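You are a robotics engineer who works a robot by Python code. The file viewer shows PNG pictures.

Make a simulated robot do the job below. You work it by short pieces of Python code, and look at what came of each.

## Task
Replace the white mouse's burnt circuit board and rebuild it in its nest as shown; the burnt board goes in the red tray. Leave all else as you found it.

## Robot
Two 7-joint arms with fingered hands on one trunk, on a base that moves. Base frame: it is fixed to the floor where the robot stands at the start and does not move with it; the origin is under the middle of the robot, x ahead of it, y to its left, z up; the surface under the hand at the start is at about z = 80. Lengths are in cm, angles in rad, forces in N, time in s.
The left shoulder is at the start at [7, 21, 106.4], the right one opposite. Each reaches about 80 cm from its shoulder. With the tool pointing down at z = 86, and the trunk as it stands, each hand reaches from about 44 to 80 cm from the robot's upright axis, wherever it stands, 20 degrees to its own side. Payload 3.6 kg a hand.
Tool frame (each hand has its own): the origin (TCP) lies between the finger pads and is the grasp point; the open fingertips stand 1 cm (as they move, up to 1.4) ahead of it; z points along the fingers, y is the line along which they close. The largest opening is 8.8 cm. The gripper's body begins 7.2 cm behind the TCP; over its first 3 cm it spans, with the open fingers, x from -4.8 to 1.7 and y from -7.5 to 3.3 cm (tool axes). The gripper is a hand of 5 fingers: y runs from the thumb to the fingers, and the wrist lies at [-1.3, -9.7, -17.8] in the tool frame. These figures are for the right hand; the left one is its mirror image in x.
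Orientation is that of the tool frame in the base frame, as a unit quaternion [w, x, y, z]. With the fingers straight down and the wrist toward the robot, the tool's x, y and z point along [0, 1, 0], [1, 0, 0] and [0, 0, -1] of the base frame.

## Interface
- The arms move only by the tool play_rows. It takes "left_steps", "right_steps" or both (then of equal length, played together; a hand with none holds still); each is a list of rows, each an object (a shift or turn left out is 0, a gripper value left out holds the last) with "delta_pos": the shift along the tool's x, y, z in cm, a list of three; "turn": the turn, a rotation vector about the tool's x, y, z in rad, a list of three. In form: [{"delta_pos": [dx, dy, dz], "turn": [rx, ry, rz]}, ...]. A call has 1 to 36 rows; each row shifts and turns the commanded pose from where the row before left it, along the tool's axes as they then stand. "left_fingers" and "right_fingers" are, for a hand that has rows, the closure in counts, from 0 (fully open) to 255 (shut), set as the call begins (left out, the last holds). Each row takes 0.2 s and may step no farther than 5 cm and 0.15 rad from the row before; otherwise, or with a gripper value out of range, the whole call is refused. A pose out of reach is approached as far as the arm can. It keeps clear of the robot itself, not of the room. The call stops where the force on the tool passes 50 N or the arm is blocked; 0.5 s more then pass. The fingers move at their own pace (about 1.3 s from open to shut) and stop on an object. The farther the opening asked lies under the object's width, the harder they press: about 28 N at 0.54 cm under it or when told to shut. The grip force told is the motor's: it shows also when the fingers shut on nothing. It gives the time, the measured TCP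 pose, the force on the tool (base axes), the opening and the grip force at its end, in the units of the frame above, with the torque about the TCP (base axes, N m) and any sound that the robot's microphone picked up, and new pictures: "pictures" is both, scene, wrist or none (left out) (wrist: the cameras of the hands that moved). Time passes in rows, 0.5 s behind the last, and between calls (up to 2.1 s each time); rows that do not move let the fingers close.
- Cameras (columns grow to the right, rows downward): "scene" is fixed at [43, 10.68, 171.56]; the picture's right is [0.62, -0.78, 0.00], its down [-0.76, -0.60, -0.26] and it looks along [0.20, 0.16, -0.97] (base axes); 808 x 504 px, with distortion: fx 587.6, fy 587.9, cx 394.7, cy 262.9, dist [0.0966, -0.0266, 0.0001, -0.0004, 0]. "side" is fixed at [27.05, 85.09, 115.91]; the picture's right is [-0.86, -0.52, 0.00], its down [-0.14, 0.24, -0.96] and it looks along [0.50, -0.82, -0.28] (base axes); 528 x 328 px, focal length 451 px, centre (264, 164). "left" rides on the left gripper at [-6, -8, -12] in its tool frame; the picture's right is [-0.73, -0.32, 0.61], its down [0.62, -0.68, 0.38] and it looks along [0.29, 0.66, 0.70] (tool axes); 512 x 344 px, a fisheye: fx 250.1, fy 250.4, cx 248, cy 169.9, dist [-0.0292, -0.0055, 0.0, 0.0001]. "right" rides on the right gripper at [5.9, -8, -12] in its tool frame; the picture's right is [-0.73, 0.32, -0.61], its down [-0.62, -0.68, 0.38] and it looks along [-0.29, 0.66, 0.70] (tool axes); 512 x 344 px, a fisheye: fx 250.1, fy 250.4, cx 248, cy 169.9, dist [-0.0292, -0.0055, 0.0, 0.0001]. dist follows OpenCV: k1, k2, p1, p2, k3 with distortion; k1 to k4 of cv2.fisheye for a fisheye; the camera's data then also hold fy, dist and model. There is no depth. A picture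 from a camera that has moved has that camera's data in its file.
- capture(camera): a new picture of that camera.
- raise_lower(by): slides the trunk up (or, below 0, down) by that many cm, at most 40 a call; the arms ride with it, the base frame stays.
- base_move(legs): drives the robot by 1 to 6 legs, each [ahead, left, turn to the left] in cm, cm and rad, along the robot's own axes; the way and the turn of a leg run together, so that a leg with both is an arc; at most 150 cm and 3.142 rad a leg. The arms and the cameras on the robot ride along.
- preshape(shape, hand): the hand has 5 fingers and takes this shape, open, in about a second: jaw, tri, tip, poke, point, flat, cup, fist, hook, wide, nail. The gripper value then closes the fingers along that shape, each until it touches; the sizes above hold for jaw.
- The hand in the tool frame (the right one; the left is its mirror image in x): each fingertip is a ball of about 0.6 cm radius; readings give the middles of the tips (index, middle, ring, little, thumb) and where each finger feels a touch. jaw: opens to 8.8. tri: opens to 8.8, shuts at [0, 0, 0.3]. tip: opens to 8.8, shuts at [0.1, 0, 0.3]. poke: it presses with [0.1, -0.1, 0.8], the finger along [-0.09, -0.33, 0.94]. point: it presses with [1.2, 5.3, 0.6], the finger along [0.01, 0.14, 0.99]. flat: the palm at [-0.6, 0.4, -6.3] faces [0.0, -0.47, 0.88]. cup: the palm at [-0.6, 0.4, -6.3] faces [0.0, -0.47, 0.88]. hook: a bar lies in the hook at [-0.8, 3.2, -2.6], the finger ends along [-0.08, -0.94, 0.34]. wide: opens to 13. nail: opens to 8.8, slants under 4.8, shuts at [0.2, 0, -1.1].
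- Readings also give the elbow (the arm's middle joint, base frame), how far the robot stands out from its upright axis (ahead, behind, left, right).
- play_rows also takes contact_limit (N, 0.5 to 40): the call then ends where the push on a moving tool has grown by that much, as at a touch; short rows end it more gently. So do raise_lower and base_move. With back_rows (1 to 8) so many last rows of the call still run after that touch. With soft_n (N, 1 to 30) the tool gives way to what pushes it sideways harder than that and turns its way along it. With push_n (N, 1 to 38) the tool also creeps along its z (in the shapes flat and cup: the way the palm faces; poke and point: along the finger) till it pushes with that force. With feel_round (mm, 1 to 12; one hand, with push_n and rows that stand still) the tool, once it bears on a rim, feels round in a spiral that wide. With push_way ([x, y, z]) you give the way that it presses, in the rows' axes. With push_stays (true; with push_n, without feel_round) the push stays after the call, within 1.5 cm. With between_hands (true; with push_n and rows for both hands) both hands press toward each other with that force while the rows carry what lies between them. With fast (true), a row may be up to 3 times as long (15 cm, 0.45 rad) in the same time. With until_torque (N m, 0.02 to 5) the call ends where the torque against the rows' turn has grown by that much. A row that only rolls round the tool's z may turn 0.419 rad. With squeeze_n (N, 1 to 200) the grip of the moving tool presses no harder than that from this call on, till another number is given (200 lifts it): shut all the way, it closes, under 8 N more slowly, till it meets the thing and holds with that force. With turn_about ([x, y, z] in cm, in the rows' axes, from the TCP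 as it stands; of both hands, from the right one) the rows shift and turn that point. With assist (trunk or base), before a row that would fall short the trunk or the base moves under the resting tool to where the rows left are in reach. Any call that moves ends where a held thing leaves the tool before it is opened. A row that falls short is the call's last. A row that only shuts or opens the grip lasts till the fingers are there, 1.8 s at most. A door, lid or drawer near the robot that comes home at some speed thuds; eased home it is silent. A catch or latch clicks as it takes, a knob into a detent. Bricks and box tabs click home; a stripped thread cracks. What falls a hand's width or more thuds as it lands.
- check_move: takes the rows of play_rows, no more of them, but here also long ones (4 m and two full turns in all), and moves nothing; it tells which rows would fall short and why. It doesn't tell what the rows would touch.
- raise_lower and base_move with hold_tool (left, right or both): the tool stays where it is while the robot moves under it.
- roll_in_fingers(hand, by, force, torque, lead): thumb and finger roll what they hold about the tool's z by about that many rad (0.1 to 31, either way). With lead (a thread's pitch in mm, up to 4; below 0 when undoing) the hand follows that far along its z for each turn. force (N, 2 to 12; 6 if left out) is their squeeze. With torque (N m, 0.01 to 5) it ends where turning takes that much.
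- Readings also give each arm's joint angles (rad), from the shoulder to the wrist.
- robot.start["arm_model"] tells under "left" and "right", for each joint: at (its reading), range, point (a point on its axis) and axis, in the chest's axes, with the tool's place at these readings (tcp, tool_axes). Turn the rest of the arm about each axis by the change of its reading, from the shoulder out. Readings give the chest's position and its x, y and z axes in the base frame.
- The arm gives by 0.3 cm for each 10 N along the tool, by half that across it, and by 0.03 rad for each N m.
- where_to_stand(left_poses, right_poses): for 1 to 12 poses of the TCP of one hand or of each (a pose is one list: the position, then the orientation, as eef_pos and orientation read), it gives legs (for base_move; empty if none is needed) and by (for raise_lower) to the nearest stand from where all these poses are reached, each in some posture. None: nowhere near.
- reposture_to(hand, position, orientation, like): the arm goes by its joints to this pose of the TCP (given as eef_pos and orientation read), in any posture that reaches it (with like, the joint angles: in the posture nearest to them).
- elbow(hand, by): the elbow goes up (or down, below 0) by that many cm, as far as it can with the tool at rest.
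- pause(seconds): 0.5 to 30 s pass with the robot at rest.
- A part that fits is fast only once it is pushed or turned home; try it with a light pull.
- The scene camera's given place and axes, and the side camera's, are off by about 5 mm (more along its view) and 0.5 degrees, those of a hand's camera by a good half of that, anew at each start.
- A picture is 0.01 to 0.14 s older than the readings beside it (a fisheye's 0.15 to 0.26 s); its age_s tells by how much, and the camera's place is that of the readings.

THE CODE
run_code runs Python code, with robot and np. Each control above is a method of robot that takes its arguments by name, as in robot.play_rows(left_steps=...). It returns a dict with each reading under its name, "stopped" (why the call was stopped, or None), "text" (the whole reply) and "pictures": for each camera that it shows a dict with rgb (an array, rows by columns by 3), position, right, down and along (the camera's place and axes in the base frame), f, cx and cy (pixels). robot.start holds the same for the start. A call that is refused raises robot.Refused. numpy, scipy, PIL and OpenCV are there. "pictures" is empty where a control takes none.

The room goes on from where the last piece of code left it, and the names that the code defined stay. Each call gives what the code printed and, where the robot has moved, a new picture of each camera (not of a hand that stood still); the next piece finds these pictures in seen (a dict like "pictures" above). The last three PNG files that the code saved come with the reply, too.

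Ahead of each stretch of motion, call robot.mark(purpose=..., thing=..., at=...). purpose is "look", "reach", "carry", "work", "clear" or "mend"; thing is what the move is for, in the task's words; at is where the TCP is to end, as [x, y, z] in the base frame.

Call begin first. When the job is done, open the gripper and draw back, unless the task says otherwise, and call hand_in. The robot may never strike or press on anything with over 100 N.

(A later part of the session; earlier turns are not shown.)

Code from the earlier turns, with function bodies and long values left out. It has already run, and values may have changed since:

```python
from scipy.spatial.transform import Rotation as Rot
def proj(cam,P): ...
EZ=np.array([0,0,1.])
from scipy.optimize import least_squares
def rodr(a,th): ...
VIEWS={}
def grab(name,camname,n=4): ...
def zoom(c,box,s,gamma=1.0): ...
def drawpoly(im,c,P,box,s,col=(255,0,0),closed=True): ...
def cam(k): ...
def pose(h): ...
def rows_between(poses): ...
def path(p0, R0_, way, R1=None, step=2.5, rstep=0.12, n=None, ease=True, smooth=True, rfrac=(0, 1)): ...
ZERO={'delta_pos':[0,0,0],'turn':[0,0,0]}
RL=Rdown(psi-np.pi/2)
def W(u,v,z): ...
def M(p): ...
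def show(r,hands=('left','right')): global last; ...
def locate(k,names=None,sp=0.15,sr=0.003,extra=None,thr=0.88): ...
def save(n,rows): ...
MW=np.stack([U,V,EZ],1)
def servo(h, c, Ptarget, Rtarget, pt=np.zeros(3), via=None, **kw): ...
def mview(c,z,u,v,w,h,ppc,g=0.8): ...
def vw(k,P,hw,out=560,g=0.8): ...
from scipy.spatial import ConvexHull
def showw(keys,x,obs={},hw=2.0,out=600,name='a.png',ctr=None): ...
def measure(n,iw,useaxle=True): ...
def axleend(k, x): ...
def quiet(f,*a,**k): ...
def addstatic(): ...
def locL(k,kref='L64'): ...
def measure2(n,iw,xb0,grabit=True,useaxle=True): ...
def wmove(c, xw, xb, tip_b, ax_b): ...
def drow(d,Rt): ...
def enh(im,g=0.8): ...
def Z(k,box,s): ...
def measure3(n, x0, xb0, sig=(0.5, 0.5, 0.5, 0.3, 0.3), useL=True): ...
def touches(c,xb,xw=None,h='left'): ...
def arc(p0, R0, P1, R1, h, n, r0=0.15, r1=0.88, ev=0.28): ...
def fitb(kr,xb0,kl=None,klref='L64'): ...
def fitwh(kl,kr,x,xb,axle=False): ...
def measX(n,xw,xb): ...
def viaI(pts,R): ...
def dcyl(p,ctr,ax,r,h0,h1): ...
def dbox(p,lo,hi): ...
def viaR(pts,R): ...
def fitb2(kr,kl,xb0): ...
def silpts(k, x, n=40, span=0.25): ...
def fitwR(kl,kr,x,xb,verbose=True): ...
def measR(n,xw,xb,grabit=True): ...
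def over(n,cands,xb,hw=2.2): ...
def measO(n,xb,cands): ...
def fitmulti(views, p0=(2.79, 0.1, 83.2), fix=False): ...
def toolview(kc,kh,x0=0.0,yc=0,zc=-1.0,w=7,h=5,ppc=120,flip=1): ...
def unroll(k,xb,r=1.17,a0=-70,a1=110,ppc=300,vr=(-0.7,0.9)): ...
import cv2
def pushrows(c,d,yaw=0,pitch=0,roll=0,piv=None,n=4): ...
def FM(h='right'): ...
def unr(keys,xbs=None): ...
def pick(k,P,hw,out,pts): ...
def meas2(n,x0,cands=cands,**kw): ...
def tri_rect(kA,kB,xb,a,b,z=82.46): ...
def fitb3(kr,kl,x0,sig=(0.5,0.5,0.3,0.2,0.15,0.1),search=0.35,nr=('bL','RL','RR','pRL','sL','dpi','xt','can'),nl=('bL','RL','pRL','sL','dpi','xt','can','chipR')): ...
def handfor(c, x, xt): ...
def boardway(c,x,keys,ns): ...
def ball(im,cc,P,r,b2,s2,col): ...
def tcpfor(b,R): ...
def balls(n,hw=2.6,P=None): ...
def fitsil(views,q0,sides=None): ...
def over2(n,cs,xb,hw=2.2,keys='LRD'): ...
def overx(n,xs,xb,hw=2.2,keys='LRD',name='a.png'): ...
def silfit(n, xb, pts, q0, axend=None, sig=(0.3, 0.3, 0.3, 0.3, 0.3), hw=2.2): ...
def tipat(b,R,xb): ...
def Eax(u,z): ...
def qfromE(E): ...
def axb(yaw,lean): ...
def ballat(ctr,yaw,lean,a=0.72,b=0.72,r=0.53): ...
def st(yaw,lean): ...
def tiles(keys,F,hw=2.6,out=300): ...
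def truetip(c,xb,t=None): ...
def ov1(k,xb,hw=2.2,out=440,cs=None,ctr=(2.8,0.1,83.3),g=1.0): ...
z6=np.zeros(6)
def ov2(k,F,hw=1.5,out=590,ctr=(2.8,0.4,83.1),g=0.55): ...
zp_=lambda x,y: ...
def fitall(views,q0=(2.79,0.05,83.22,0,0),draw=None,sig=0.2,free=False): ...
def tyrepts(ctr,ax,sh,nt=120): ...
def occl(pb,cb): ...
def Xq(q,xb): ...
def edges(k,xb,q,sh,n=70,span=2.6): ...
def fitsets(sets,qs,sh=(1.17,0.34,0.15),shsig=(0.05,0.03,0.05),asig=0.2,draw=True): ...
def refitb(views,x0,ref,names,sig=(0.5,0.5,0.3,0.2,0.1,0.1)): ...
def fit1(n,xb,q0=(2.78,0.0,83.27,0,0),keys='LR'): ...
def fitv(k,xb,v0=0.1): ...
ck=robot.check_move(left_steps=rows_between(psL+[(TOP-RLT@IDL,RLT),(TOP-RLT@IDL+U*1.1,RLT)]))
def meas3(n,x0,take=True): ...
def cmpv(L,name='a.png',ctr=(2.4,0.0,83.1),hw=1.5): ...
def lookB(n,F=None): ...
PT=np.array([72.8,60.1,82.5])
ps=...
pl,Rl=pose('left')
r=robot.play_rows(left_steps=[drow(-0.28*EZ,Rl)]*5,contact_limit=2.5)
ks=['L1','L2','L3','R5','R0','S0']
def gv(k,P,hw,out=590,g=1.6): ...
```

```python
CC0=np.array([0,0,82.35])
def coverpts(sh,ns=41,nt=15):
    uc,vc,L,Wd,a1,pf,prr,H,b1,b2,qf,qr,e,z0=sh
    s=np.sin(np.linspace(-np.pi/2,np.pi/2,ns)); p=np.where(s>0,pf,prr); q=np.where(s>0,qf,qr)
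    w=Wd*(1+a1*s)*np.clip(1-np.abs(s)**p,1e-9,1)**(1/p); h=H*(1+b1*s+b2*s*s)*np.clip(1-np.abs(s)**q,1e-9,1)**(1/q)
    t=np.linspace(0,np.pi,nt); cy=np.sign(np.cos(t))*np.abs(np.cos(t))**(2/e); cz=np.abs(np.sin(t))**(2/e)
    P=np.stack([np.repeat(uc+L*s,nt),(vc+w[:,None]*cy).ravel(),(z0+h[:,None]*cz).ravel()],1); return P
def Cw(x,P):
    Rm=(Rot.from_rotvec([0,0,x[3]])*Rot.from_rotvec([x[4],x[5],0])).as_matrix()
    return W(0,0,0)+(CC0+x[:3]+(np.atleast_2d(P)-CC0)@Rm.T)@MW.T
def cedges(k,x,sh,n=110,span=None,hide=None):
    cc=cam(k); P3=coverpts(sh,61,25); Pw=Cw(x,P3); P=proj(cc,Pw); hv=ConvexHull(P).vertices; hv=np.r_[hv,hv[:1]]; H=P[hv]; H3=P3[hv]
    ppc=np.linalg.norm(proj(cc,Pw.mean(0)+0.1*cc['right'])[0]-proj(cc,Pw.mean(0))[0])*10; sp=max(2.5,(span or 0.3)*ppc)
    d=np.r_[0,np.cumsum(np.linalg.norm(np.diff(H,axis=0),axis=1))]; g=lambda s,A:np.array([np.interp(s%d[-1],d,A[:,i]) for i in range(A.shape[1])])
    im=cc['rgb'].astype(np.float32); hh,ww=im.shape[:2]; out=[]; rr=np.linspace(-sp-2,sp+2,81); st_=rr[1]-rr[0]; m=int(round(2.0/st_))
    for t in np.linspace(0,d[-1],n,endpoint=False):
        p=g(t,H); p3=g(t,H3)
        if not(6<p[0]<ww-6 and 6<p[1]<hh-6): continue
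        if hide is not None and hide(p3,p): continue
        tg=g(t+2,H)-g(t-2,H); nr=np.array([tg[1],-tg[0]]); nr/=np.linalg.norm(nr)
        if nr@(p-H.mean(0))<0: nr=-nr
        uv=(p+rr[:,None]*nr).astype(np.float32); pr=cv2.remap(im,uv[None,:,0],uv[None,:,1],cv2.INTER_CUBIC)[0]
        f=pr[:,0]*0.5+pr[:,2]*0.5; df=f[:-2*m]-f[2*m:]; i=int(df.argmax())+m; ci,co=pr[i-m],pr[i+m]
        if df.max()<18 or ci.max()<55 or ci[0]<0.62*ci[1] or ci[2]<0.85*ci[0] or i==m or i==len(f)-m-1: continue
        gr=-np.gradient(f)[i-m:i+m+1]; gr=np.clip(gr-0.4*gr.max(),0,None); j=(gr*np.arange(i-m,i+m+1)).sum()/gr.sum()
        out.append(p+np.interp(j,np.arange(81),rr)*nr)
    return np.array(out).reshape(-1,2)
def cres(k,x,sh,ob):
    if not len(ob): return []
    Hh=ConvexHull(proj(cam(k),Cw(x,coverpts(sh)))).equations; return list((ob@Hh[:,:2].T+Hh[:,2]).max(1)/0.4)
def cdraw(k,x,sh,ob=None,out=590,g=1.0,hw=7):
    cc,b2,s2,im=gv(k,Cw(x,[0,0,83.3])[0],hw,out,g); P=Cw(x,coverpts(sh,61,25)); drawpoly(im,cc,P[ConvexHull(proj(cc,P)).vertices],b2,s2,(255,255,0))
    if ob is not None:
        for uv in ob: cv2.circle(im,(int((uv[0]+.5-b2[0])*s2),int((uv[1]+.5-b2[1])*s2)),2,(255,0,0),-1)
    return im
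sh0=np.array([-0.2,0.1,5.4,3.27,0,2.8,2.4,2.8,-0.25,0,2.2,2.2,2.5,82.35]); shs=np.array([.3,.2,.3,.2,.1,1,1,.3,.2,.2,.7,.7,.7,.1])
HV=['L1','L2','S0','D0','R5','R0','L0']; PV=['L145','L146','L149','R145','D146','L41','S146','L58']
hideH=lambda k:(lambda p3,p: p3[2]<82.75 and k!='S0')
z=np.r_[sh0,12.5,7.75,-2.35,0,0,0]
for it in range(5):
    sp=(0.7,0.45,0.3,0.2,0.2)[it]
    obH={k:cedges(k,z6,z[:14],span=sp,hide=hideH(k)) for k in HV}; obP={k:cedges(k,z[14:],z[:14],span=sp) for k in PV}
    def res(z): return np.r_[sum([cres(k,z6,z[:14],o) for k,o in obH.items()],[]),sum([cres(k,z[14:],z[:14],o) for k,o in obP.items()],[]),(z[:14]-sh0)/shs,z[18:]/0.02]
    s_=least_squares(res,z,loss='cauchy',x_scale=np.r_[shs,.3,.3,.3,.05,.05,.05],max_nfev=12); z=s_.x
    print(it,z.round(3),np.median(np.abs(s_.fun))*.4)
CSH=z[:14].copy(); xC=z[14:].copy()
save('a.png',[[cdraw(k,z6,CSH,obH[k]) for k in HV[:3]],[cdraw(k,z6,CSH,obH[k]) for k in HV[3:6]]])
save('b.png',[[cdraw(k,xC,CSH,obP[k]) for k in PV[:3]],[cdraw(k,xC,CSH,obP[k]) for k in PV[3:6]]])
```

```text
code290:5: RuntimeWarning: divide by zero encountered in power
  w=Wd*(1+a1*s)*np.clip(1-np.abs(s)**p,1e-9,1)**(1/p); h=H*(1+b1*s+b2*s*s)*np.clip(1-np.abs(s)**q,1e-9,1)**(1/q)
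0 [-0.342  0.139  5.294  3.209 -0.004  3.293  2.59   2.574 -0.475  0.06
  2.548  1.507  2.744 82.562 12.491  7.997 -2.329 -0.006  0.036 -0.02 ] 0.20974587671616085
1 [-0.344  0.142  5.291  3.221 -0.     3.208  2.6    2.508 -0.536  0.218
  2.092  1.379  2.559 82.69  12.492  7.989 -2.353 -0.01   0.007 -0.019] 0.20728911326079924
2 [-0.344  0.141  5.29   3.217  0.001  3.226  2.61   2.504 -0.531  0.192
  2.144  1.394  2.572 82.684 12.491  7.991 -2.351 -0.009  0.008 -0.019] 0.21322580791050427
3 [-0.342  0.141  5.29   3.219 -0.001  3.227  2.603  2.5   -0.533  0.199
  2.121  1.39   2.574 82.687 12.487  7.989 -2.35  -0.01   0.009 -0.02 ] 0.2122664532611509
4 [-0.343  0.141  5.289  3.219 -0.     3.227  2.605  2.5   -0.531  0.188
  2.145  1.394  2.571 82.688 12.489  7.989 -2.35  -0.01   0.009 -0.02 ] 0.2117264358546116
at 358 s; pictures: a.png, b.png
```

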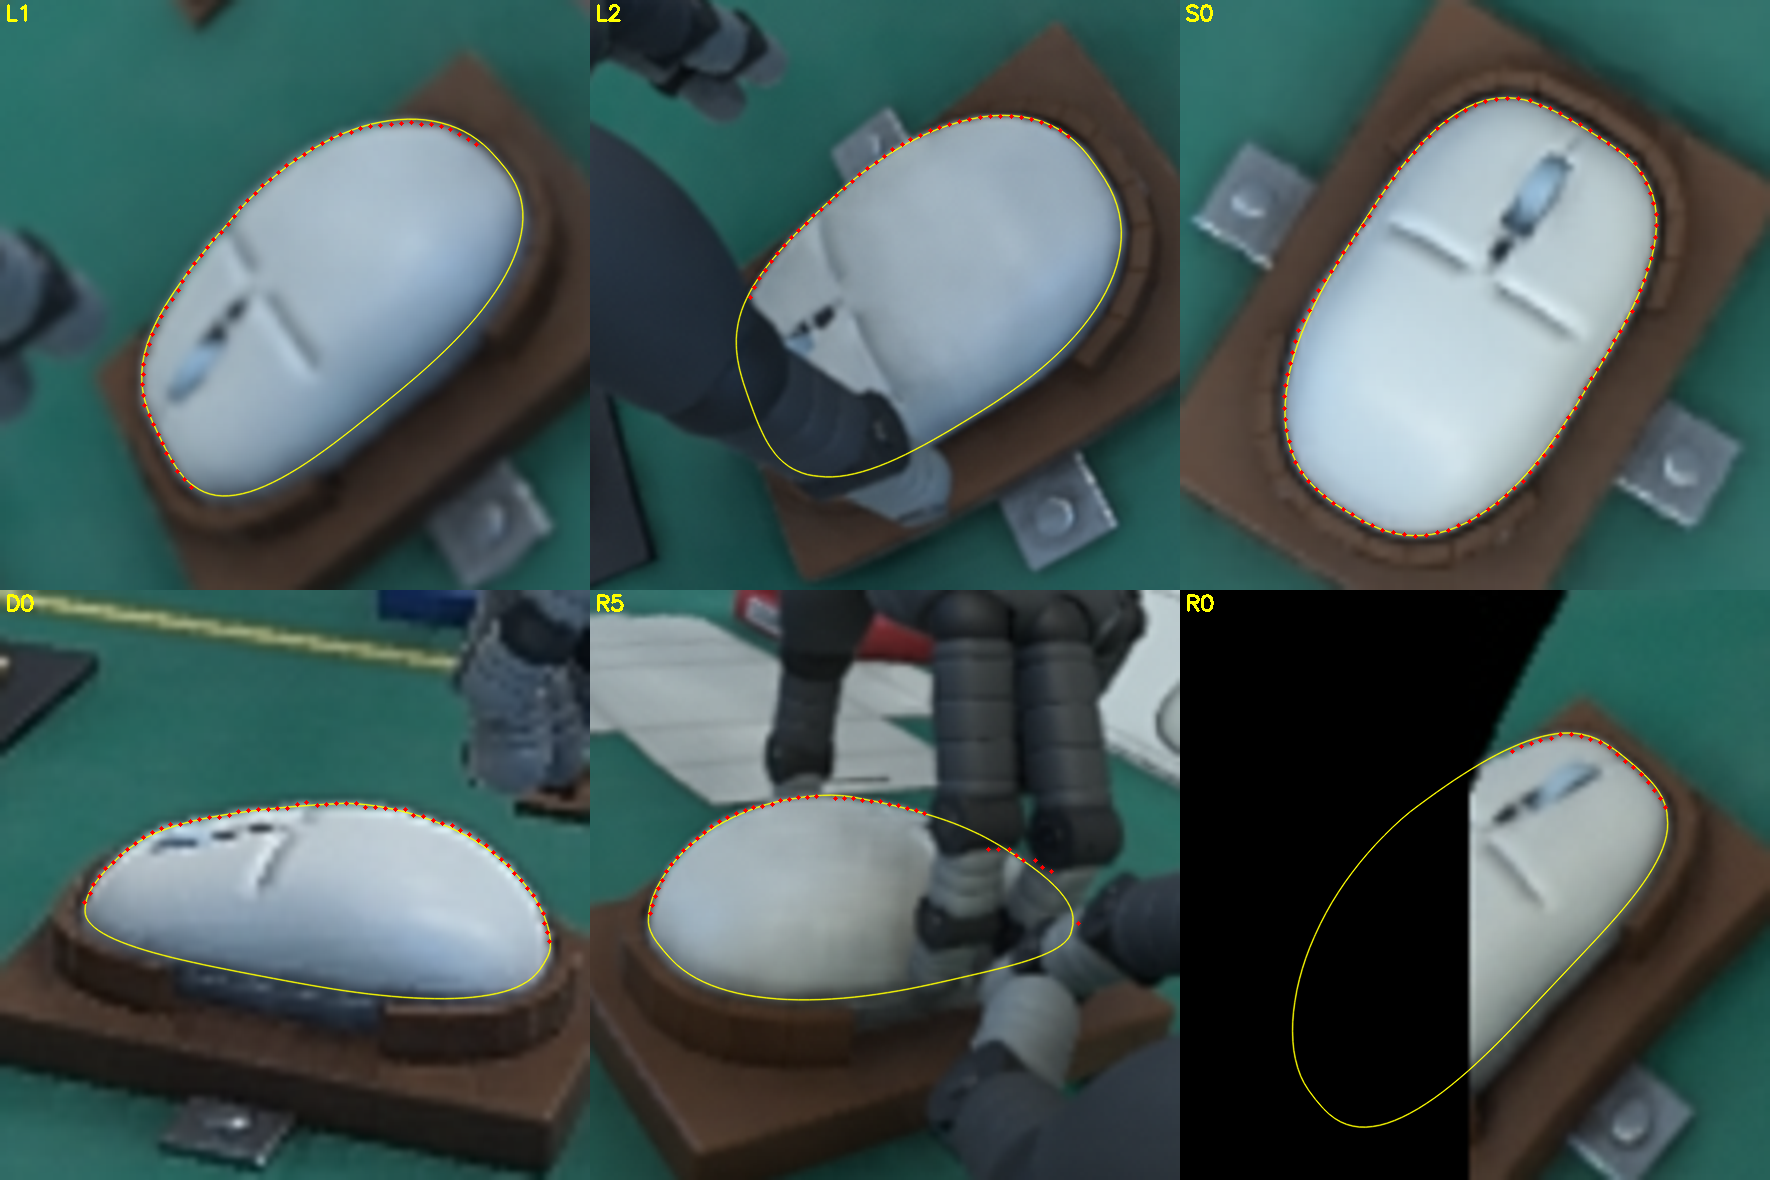

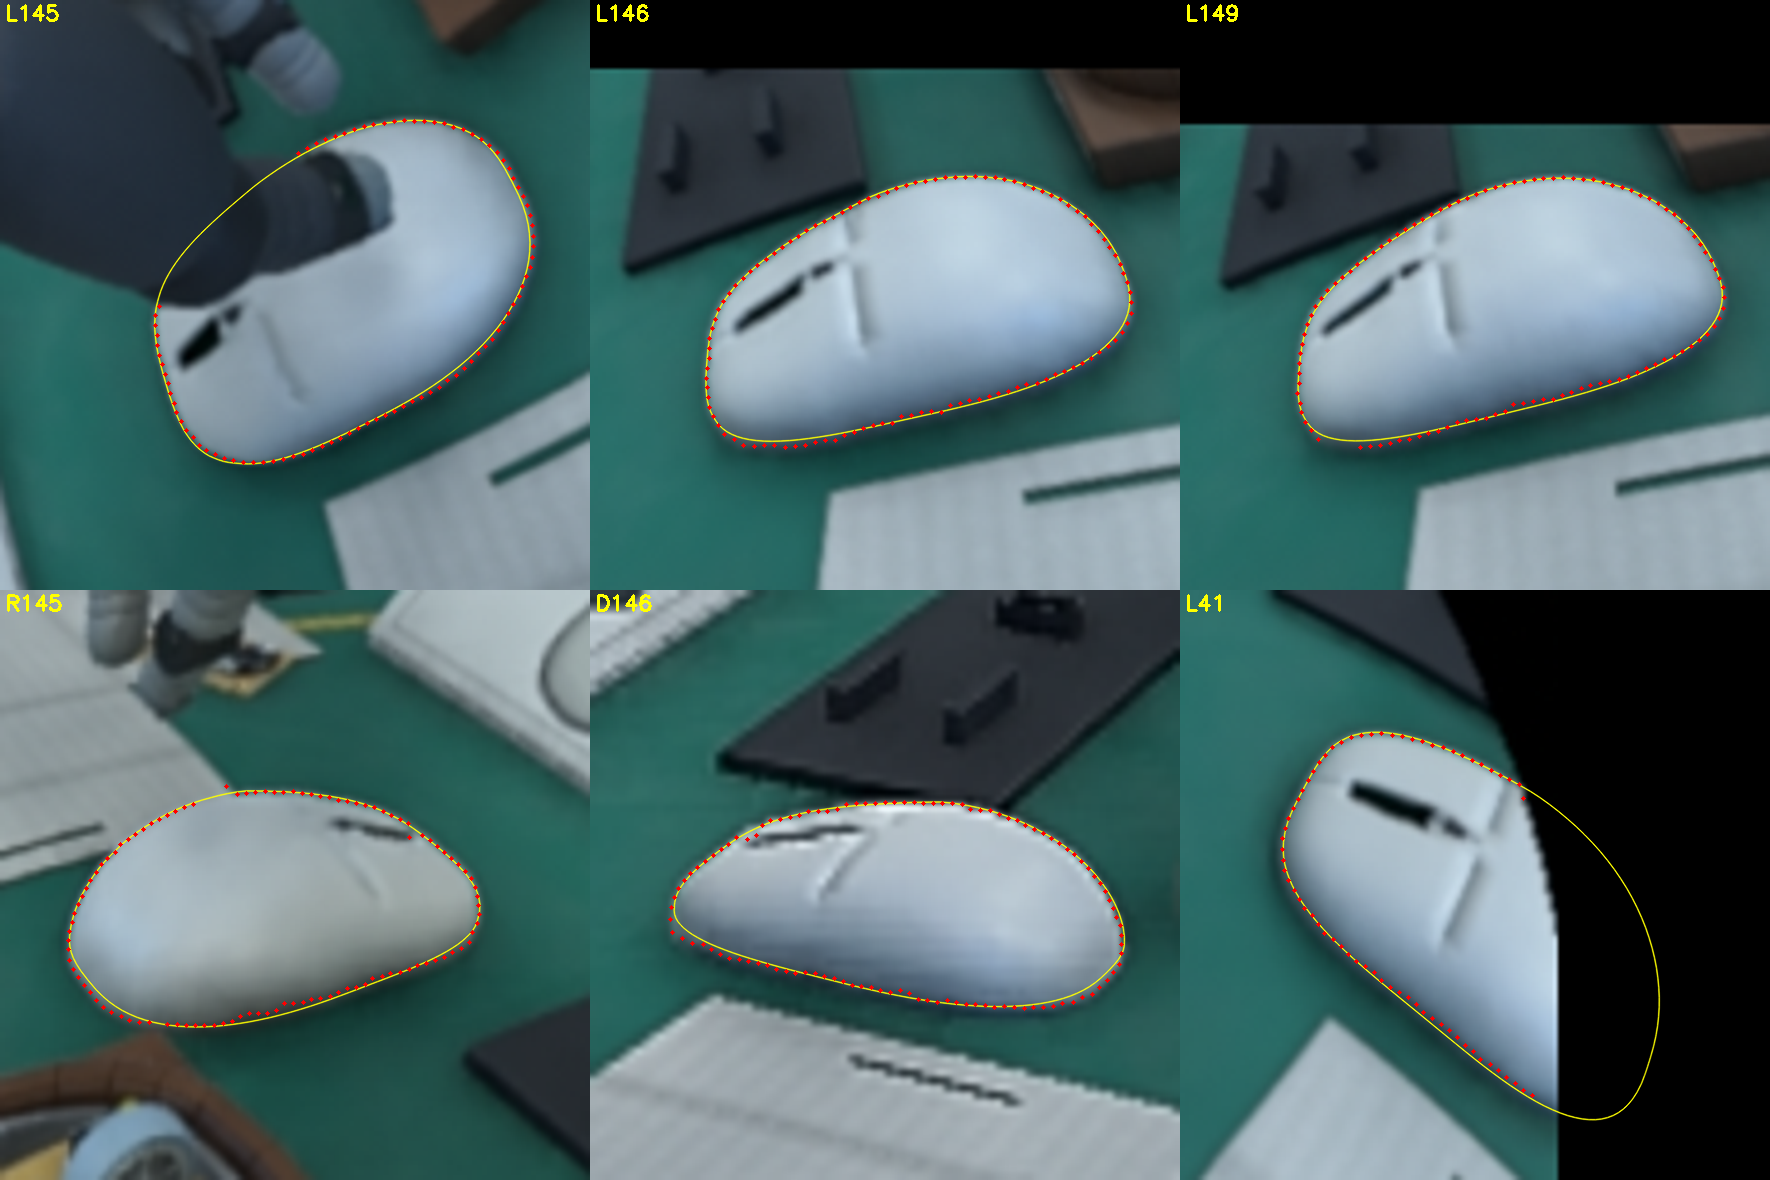

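```python
hideR=lambda k:(lambda p3,p: p3[2]<82.8 and k[0]!='S')
z=np.r_[CSH,xC]; z[13]=82.5
for it in range(3):
    obH={k:cedges(k,z6,z[:14],span=0.22,hide=hideR(k)) for k in HV}; obP={k:cedges(k,z[14:],z[:14],span=0.22,hide=hideR(k)) for k in PV}
    def res(z): return np.r_[sum([cres(k,z6,z[:14],o) for k,o in obH.items()],[]),sum([cres(k,z[14:],z[:14],o) for k,o in obP.items()],[]),(z[:14]-sh0)/shs,z[18:]/0.02]
    s_=least_squares(res,z,loss='cauchy',x_scale=np.r_[shs,.3,.3,.3,.05,.05,.05],max_nfev=12); z=s_.x
print(z.round(3),np.median(np.abs(s_.fun))*.4); CSH=z[:14].copy(); xC=z[14:].copy()
GC=np.array([-0.45,0.17,83.54]); PCg=Cw(xC,GC)[0]; RC=rodr(EZ,xC[3])@RL; PCh=PCg+4.2*EZ
pl,Rl=pose('left')
ps=path(pl,Rl,[pl+4.2*EZ,pl+np.array([-1,-5,6]),PCh+np.array([0.8,6,2]),PCh],RC,step=3,rstep=0.11,rfrac=(0.15,1))
ps=[ps[0]]*2+ps
print(M(PCg).round(2),len(ps),np.array([p for p,R in ps]).round(1).tolist())
ck=robot.check_move(left_steps=rows_between(ps+[(PCg,RC)])); print(ck['text'].split('\n')[0])
if ck['text'].startswith('every row'):
    robot.mark(purpose="clear",thing="burnt circuit board",at=[float(a) for a in pl+4.2*EZ])
    ps1=path(pl,Rl,[pl+1.6*EZ],Rl,step=0.8,ease=False)
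    r=robot.play_rows(left_steps=[ZERO]*2+rows_between(ps1),left_fingers=208); show(r,('left',))
    pl,Rl=pose('left')
    ps=path(pl,Rl,[pl+2.8*EZ,pl+np.array([-1,-5,4.5]),PCh+np.array([0.8,6,2]),PCh],RC,step=3,rstep=0.11,rfrac=(0.15,1))
    if r['left_gripper_force']<1 and r['stopped'] is None:
        robot.mark(purpose="reach",thing="mouse's cover",at=[float(a) for a in PCg])
        r=robot.play_rows(left_steps=rows_between(ps),left_fingers=150); show(r,('left',))
```

```text
code290:6: RuntimeWarning: divide by zero encountered in power
  t=np.linspace(0,np.pi,nt); cy=np.sign(np.cos(t))*np.abs(np.cos(t))**(2/e); cz=np.abs(np.sin(t))**(2/e)
code290:10: RuntimeWarning: invalid value encountered in matmul
  return W(0,0,0)+(CC0+x[:3]+(np.atleast_2d(P)-CC0)@Rm.T)@MW.T
Traceback (most recent call last):
  File "code291", line 6, in <module>
    s_=least_squares(res,z,loss='cauchy',x_scale=np.r_[shs,.3,.3,.3,.05,.05,.05],max_nfev=12); z=s_.x
  File "code291", line 5, in res
    def res(z): return np.r_[sum([cres(k,z6,z[:14],o) for k,o in obH.items()],[]),sum([cres(k,z[14:],z[:14],o) for k,o in obP.items()],[]),(z[:14]-sh0)/shs,z[18:]/0.02]
                                  ~~~~^^^^^^^^^^^^^^^
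  File "code290", line 30, in cres
    Hh=ConvexHull(proj(cam(k),Cw(x,coverpts(sh)))).equations; return list((ob@Hh[:,:2].T+Hh[:,2]).max(1)/0.4)
       ~~~~~~~~~~^^^^^^^^^^^^^^^^^^^^^^^^^^^^^^^^^
ValueError: Points cannot contain NaN
at 358 s; pictures: none, as the robot has not moved
```

```python
z=np.r_[CSH,xC]
lo=np.r_[z[:14]-np.array([.3,.3,.3,.3,.1,1,1,.5,.3,.4,.8,.3,.7,.4]),z[14:]-0.5]; hi=np.r_[z[:14]+np.array([.3,.3,.3,.3,.1,1,1,.5,.3,.4,1,1,1,.1]),z[14:]+0.5]
for it in range(3):
    zt=z[13]+0.12; hideR=lambda k:(lambda p3,p: p3[2]<zt and k[0]!='S')
    obH={k:cedges(k,z6,z[:14],span=0.22,hide=hideR(k)) for k in HV}; obP={k:cedges(k,z[14:],z[:14],span=0.22,hide=hideR(k)) for k in PV}
    def res(z): return np.r_[sum([cres(k,z6,z[:14],o) for k,o in obH.items()],[]),sum([cres(k,z[14:],z[:14],o) for k,o in obP.items()],[]),(z[:14]-sh0)/shs,z[18:]/0.02]
    s_=least_squares(res,z,loss='soft_l1',x_scale=np.r_[shs,.3,.3,.3,.05,.05,.05]*0.1,bounds=(lo,hi),max_nfev=12); z=s_.x
print(z.round(3),np.median(np.abs(s_.fun))*.4); CSH=z[:14].copy(); xC=z[14:].copy()
GC=np.array([-0.45,0.17,83.54]); PCg=Cw(xC,GC)[0]; RC=rodr(EZ,xC[3])@RL; PCh=PCg+4.2*EZ
pl,Rl=pose('left')
ps=path(pl+1.6*EZ,Rl,[pl+4.4*EZ,pl+np.array([-1,-5,6]),PCh+np.array([0.8,6,2]),PCh],RC,step=3,rstep=0.11,rfrac=(0.15,1))
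print(M(PCg).round(2),len(ps),np.array([p for p,R in ps]).round(1).tolist())
ck=robot.check_move(left_steps=rows_between([(pl,Rl)]+ps+[(PCg,RC),(PCg+6*EZ,RC),(W(-0.45,0.2,88),RL),(W(-0.45,0.2,83.5),RL)])); print(ck['text'].split('\n')[0])
```

```text
[-0.321  0.145  5.295  3.244 -0.033  3.253  2.496  2.578 -0.453  0.106
  2.335  1.532  2.67  82.561 12.493  7.981 -2.365 -0.014 -0.007 -0.02 ] 0.12910318918790153
[12.02  8.17 81.17] 17 [[72.8, 60.0, 83.3], [72.8, 60.0, 84.4], [72.7, 59.4, 85.8], [72.4, 57.9, 86.7], [72.0, 55.8, 87.2], [71.5, 53.4, 87.4], [71.0, 50.8, 87.5], [70.5, 48.1, 87.5], [69.9, 45.3, 87.5], [69.4, 42.5, 87.5], [68.9, 39.8, 87.4], [68.4, 37.2, 87.2], [68.0, 34.8, 87.0], [67.6, 32.7, 86.7], [67.3, 30.9, 86.2], [67.2, 29.5, 85.7], [67.0, 28.4, 85.4]]
every row is in reach
at 358 s; pictures: scene, side
```

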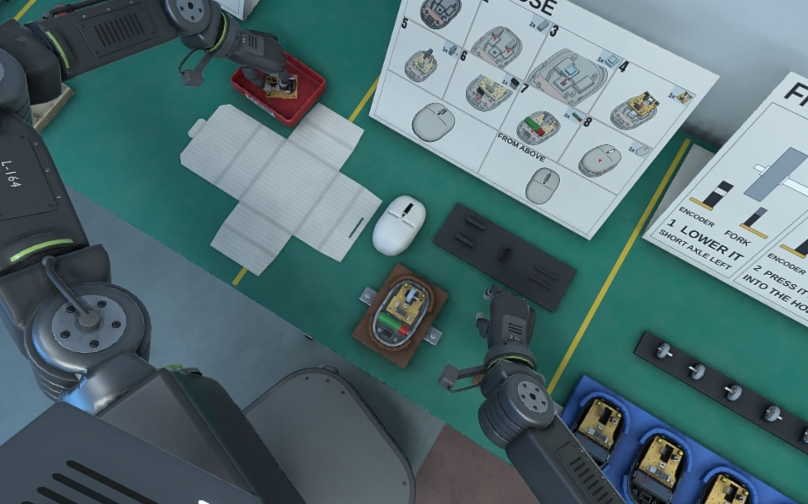

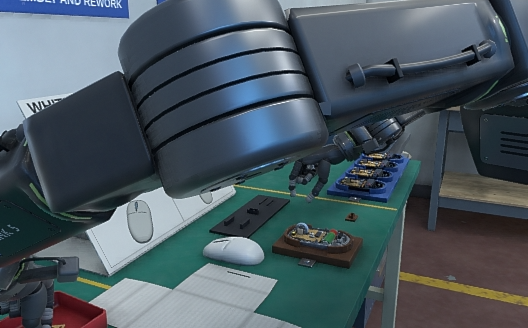

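```python
robot.mark(purpose="clear",thing="burnt circuit board",at=[float(a) for a in pl+2.6*EZ])
r=robot.play_rows(left_steps=[ZERO]*2+[drow(h*EZ,Rl) for h in (0.5,0.9,1.2)],left_fingers=206); show(r,('left',))
if r['left_gripper_force']<1 and r['stopped'] is None and not any(t is not None for t in (r.get('left_touch') or [])):
    pl,Rl=pose('left')
    ps=path(pl,Rl,[pl+1.8*EZ,pl+np.array([-1,-5,3.5]),PCh+np.array([0.8,6,2]),PCh],RC,step=3,rstep=0.11,rfrac=(0.12,1))
    robot.mark(purpose="reach",thing="mouse's cover",at=[float(a) for a in PCg])
    r=robot.play_rows(left_steps=rows_between(ps),left_fingers=30); show(r,('left',))
```

```text
t 359.8 stopped: None
  left [72.62, 60.13, 84.16] M [21.4  39.03 84.16] [0.002, 0.934, 0.357, 0.001] F [0.7, -0.4, 0.1] T [-0.01, -0.01, -0.01] gap 1.52 grip 0.2 q [1.145, 1.56, -1.562, 1.377, 2.313, -0.799, -1.199]
t 363.4 stopped: None
  left [67.02, 28.16, 85.55] M [12.01  7.96 85.55] [0.0, 0.998, 0.056, -0.001] F [-0.5, -0.2, -0.1] T [0.02, 0.0, 0.03] gap 7.97 grip 0.0 q [1.215, 1.189, -1.517, 1.95, 1.719, -0.806, -0.644]
at 363 s; pictures: scene, left, side
```

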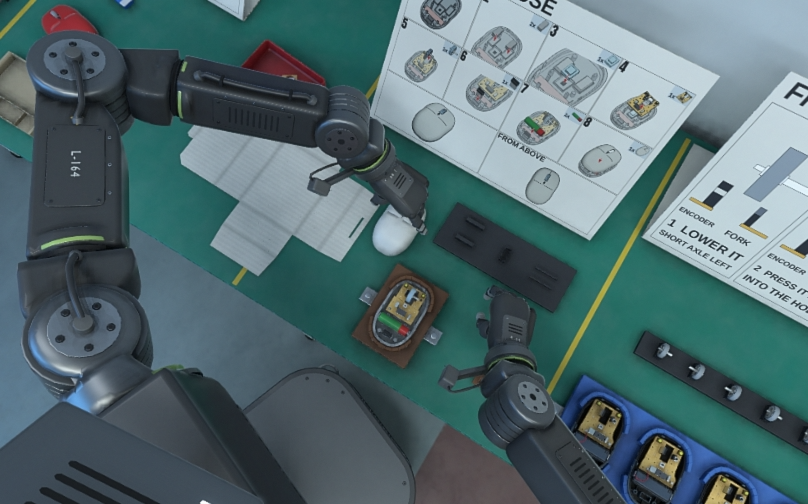

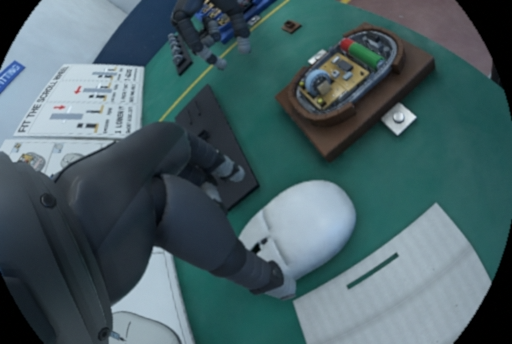

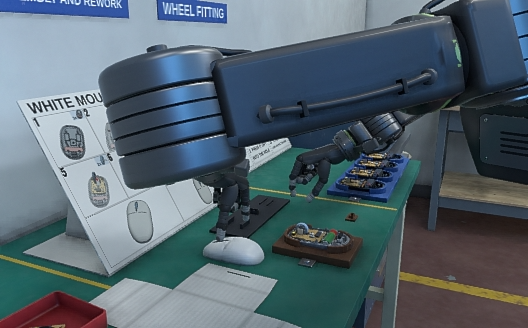

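```python
r=robot.preshape(shape='tri',hand='left'); show(r,('left',)); print(last['left_fingertips'])
grab('L152','left',n=8); grab('R152','right',n=6); grab('D152','side',n=4); grab('S152','scene',n=4); cL=locate('L152'); locate('R152')
def fitcover(keys,x0,sig=(1,1,1,0.2,0.1,0.1),spans=(0.45,0.25,0.2),draw='a.png',hide2=None):
    x=np.array(x0,float); x0=x.copy(); zt=CSH[13]+0.12
    for sp in spans:
        ob={k:cedges(k,x,CSH,span=sp,hide=lambda p3,p,k=k: (p3[2]<zt and k[0]!='S') or (hide2 is not None and hide2(k,p))) for k in keys}
        s=least_squares(lambda x:np.r_[sum([cres(k,x,CSH,o) for k,o in ob.items()],[]),(x-x0)/sig],x,loss='cauchy',x_scale=[.1,.1,.1,.02,.02,.02],max_nfev=20); x=s.x
    print('cover',x.round(3),'sd',np.sqrt(np.diag(np.linalg.inv(s.jac.T@s.jac))).round(3),{k:len(o) for k,o in ob.items()},'med %.2f'%(np.median(np.abs(s.fun))*.4))
    if draw:
        T_=[cdraw(k,x,CSH,ob[k],out=590 if len(keys)<4 else 700) for k in keys]; save(draw,[T_] if len(T_)<4 else [T_[:2],T_[2:4]])
    return x
xC2=fitcover(['L152','R152','D152','S152'],xC)
save('b.png',[[mview(cam('S146'),80.0,12,8,14,14,60,1.0),mview(cam('L152'),80.0,12,8,14,14,60,1.0)]])
```

```text
t 364.4 stopped: None
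  left [67.06, 28.18, 85.54] M [12.05  7.97 85.54] [0.001, 0.999, 0.055, -0.001] F [0.7, -0.2, -0.5] T [-0.01, -0.01, 0.0] gap 8.09 grip 0.0 q [1.215, 1.19, -1.515, 1.948, 1.721, -0.805, -0.648]
[[-0.67, 4.97, 0.2], [0.86, 4.58, 0.29], [2.06, -0.61, -4.68], [3.04, -0.66, -5.24], [0.0, -4.97, 0.07]]
L152 9 med 0.25 corr [ 0.033  0.039 -0.102 -0.001 -0.003  0.   ] sd [0.01 0.01 0.03] tcp M [12.09  8.01 85.44]
R152 22 med 0.13 corr [-0.055 -0.042 -0.06  -0.     0.001 -0.001] sd [0.01 0.01 0.03] tcp M [  6.42 -10.09  85.78]
cover [12.495  7.988 -2.363 -0.007 -0.012 -0.018] sd [0.011 0.009 0.008 0.005 0.008 0.004] {'L152': 42, 'R152': 53, 'D152': 56, 'S152': 79} med 0.14
at 364 s; pictures: scene, side, a.png, b.png
```

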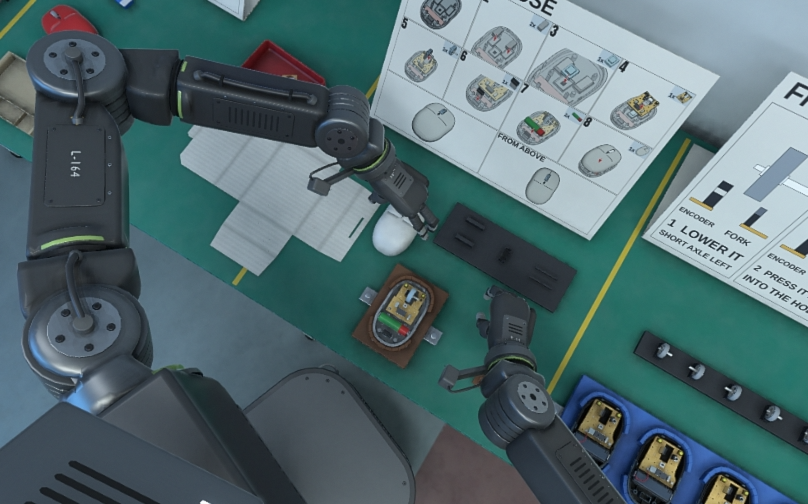

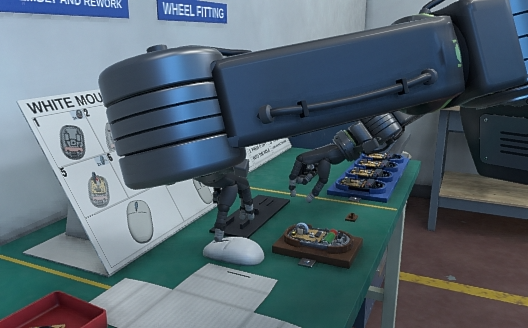

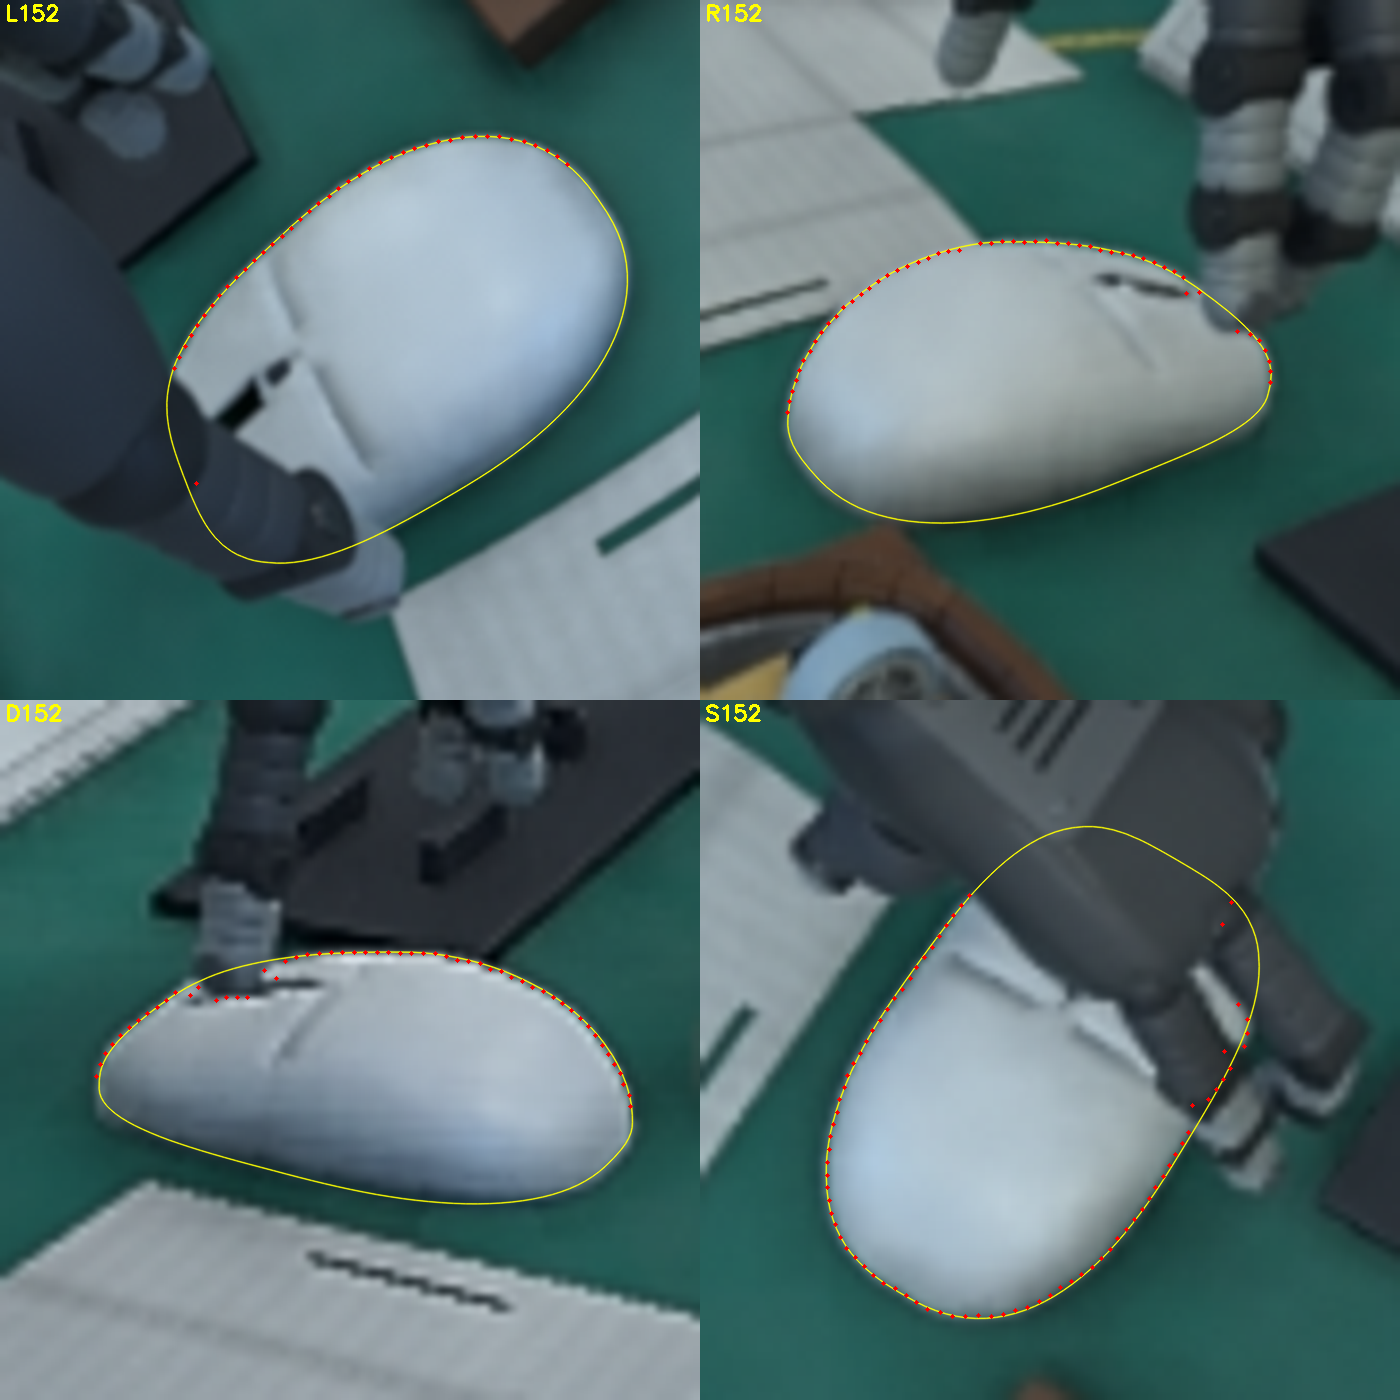

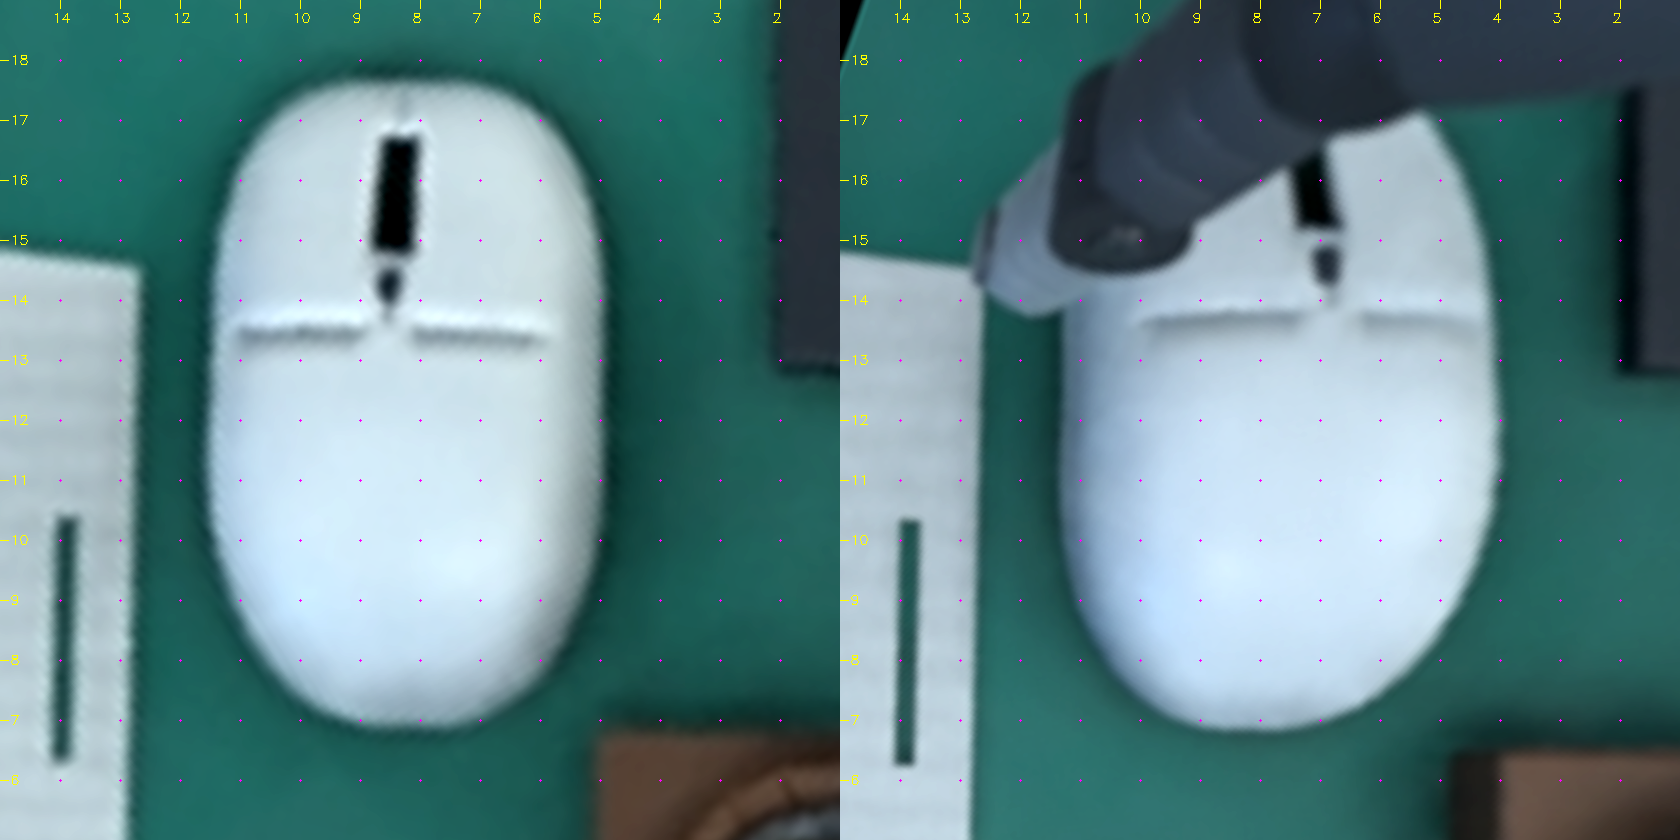

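```python
xC=(xC+xC2)/2; PCg=Cw(xC,GC)[0]+0.04*EZ; RC=rodr(EZ,xC[3])@RL
rows=servo('left',cL,PCg,RC,via=lambda d:[d*np.array([1,1,0.35])],step=1.0)
robot.mark(purpose="reach",thing="mouse's cover",at=[float(a) for a in PCg])
r=robot.play_rows(left_steps=rows,left_fingers=44,contact_limit=5); show(r,('left',)); print(last['left_fingertips'])
grab('L153','left',n=6); grab('R153','right',n=4); grab('D153','side',n=4); cL=locate('L153'); locate('R153')
print('tips',[M(cL['tcp']+cL['Rt']@np.array(last['left_fingertips'][i])).round(2).tolist() for i in (0,1,4)])
save('a.png',[[cdraw(k,xC,CSH) for k in ('L153','R153','D153')]])
```

```text
t 366.7 stopped: None
  left [67.14, 28.46, 81.21] M [12.16  8.24 81.21] [-0.003, 0.999, 0.054, -0.003] F [-0.2, -0.6, 0.5] T [-0.01, 0.02, -0.02] gap 7.32 grip 0.1 q [1.131, 1.15, -1.538, 1.876, 1.7, -0.737, -0.705]
[[-0.72, 4.19, 0.32], [0.73, 4.15, 0.21], [2.06, -0.61, -4.68], [3.04, -0.66, -5.24], [-0.04, -4.25, 0.27]]
L153 9 med 0.36 corr [-0.017 -0.069  0.026 -0.001 -0.001  0.002] sd [0.01 0.01 0.02] tcp M [12.14  8.18 81.24]
R153 22 med 0.12 corr [-0.047 -0.045 -0.068 -0.     0.001 -0.   ] sd [0.01 0.01 0.03] tcp M [  6.43 -10.09  85.78]
tips [[11.37, 4.0, 80.9], [12.82, 4.02, 81.0], [12.14, 12.43, 80.99]]
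at 367 s; pictures: scene, left, side, a.png
```

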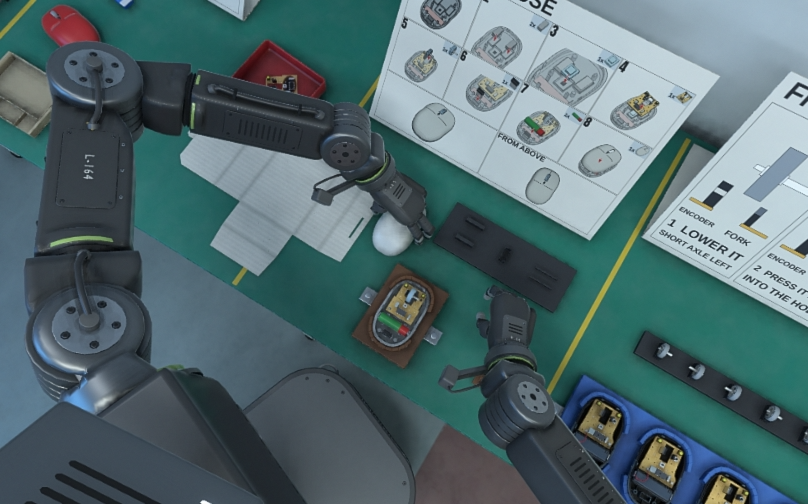

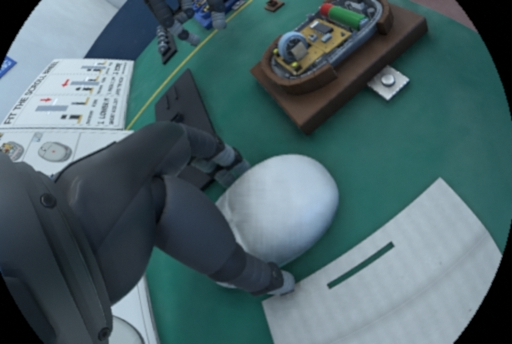

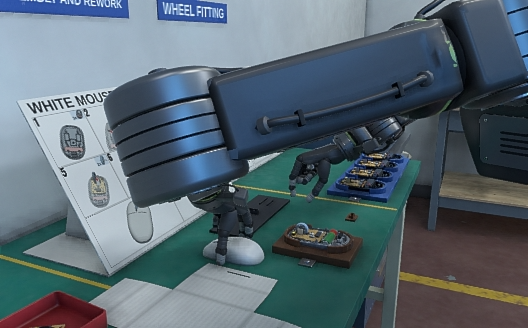

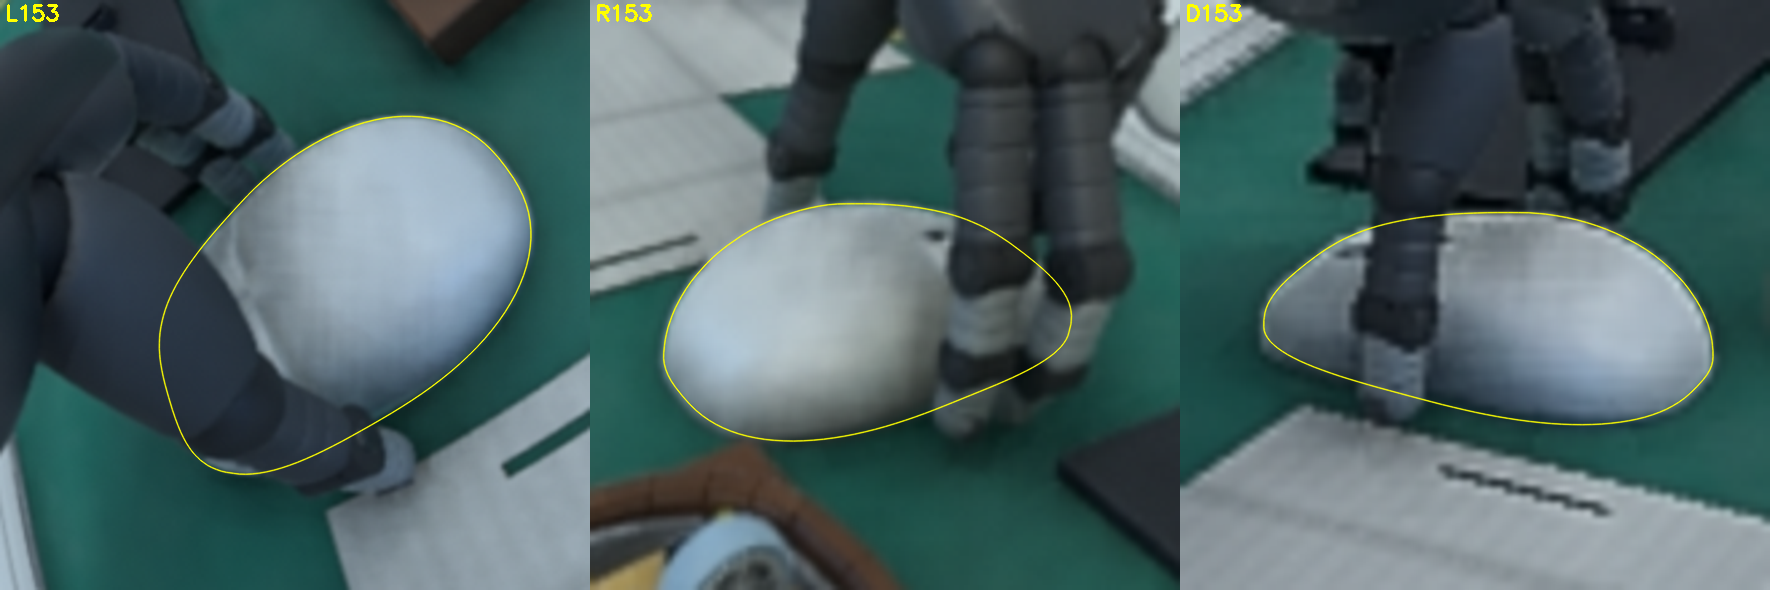

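```python
robot.mark(purpose="carry",thing="mouse's cover",at=[float(a) for a in W(-0.4,0.22,83.6)])
r=robot.play_rows(left_steps=[ZERO]*3,left_fingers=120,squeeze_n=11); show(r,('left',)); print(last['left_fingertips'])
tt=r.get('left_touch') or [None]*5
if tt[0] is not None and tt[4] is not None and r['left_gripper_force']>7:
    grab('L154','left',n=6); cLg=locate('L154')
    pl,Rl=pose('left')
    PH2=W(-0.35,0.24,86.3)
    ps=path(pl,Rl,[pl+5.0*EZ,W(10,6.8,87.0),W(1.5,1.3,87.0),PH2],RL,step=2.0)
    print(np.array([M(p) for p,R in ps]).round(1).tolist())
    r=robot.play_rows(left_steps=rows_between(ps)); show(r,('left',)); print(last['left_fingertips'])
```

```text
t 368.4 stopped: None
  left [67.14, 28.47, 81.22] M [12.17  8.25 81.22] [-0.004, 0.999, 0.054, -0.003] F [0.0, -1.3, 0.0] T [-0.03, 0.0, 0.02] gap 5.74 grip 11.6 q [1.131, 1.15, -1.538, 1.876, 1.698, -0.737, -0.705]
  | left_mean force: [0.15, 0.0, -0.09]
  | left_touch: [[-0.67, 3.0, 0.39], [0.67, 3.05, 0.43], -, -, [0.03, -3.27, 0.34]]
  | right_mean force: [0.13, 0.07, -0.12]
[[-0.72, 3.35, 0.23], [0.76, 3.43, 0.26], [2.06, -0.62, -5.29], [2.98, -0.74, -5.72], [-0.01, -3.61, 0.28]]
L154 9 med 0.28 corr [-0.027 -0.044 -0.072 -0.002 -0.001  0.003] sd [0.01 0.01 0.02] tcp M [12.13  8.21 81.15]
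[[12.2, 8.3, 81.2], [12.2, 8.3, 82.1], [12.2, 8.3, 83.2], [12.1, 8.2, 84.6], [11.7, 7.9, 86.1], [10.3, 7.0, 86.8], [8.7, 6.0, 86.9], [7.0, 4.9, 87.0], [5.4, 3.8, 87.0], [3.9, 2.8, 87.0], [2.5, 2.0, 86.9], [1.3, 1.2, 86.8], [0.3, 0.6, 86.6], [-0.4, 0.2, 86.3]]
t 372.2 stopped: None
  left [55.67, 18.95, 86.16] M [-0.36  0.17 86.16] [0.0, 0.998, 0.059, 0.002] F [-1.1, 0.2, -0.2] T [0.02, 0.0, -0.01] gap 5.72 grip 10.7 q [1.204, 1.054, -1.588, 2.353, 1.124, -0.82, 0.126]
  | left_touch: [[-0.79, 2.88, 0.37], [0.69, 3.06, 0.41], -, -, [0.03, -3.22, 0.36]]
[[-0.72, 3.35, 0.23], [0.76, 3.43, 0.26], [2.14, -0.45, -5.5], [3.07, -0.49, -5.84], [-0.05, -3.75, 0.16]]
at 372 s; pictures: scene, left, side
```

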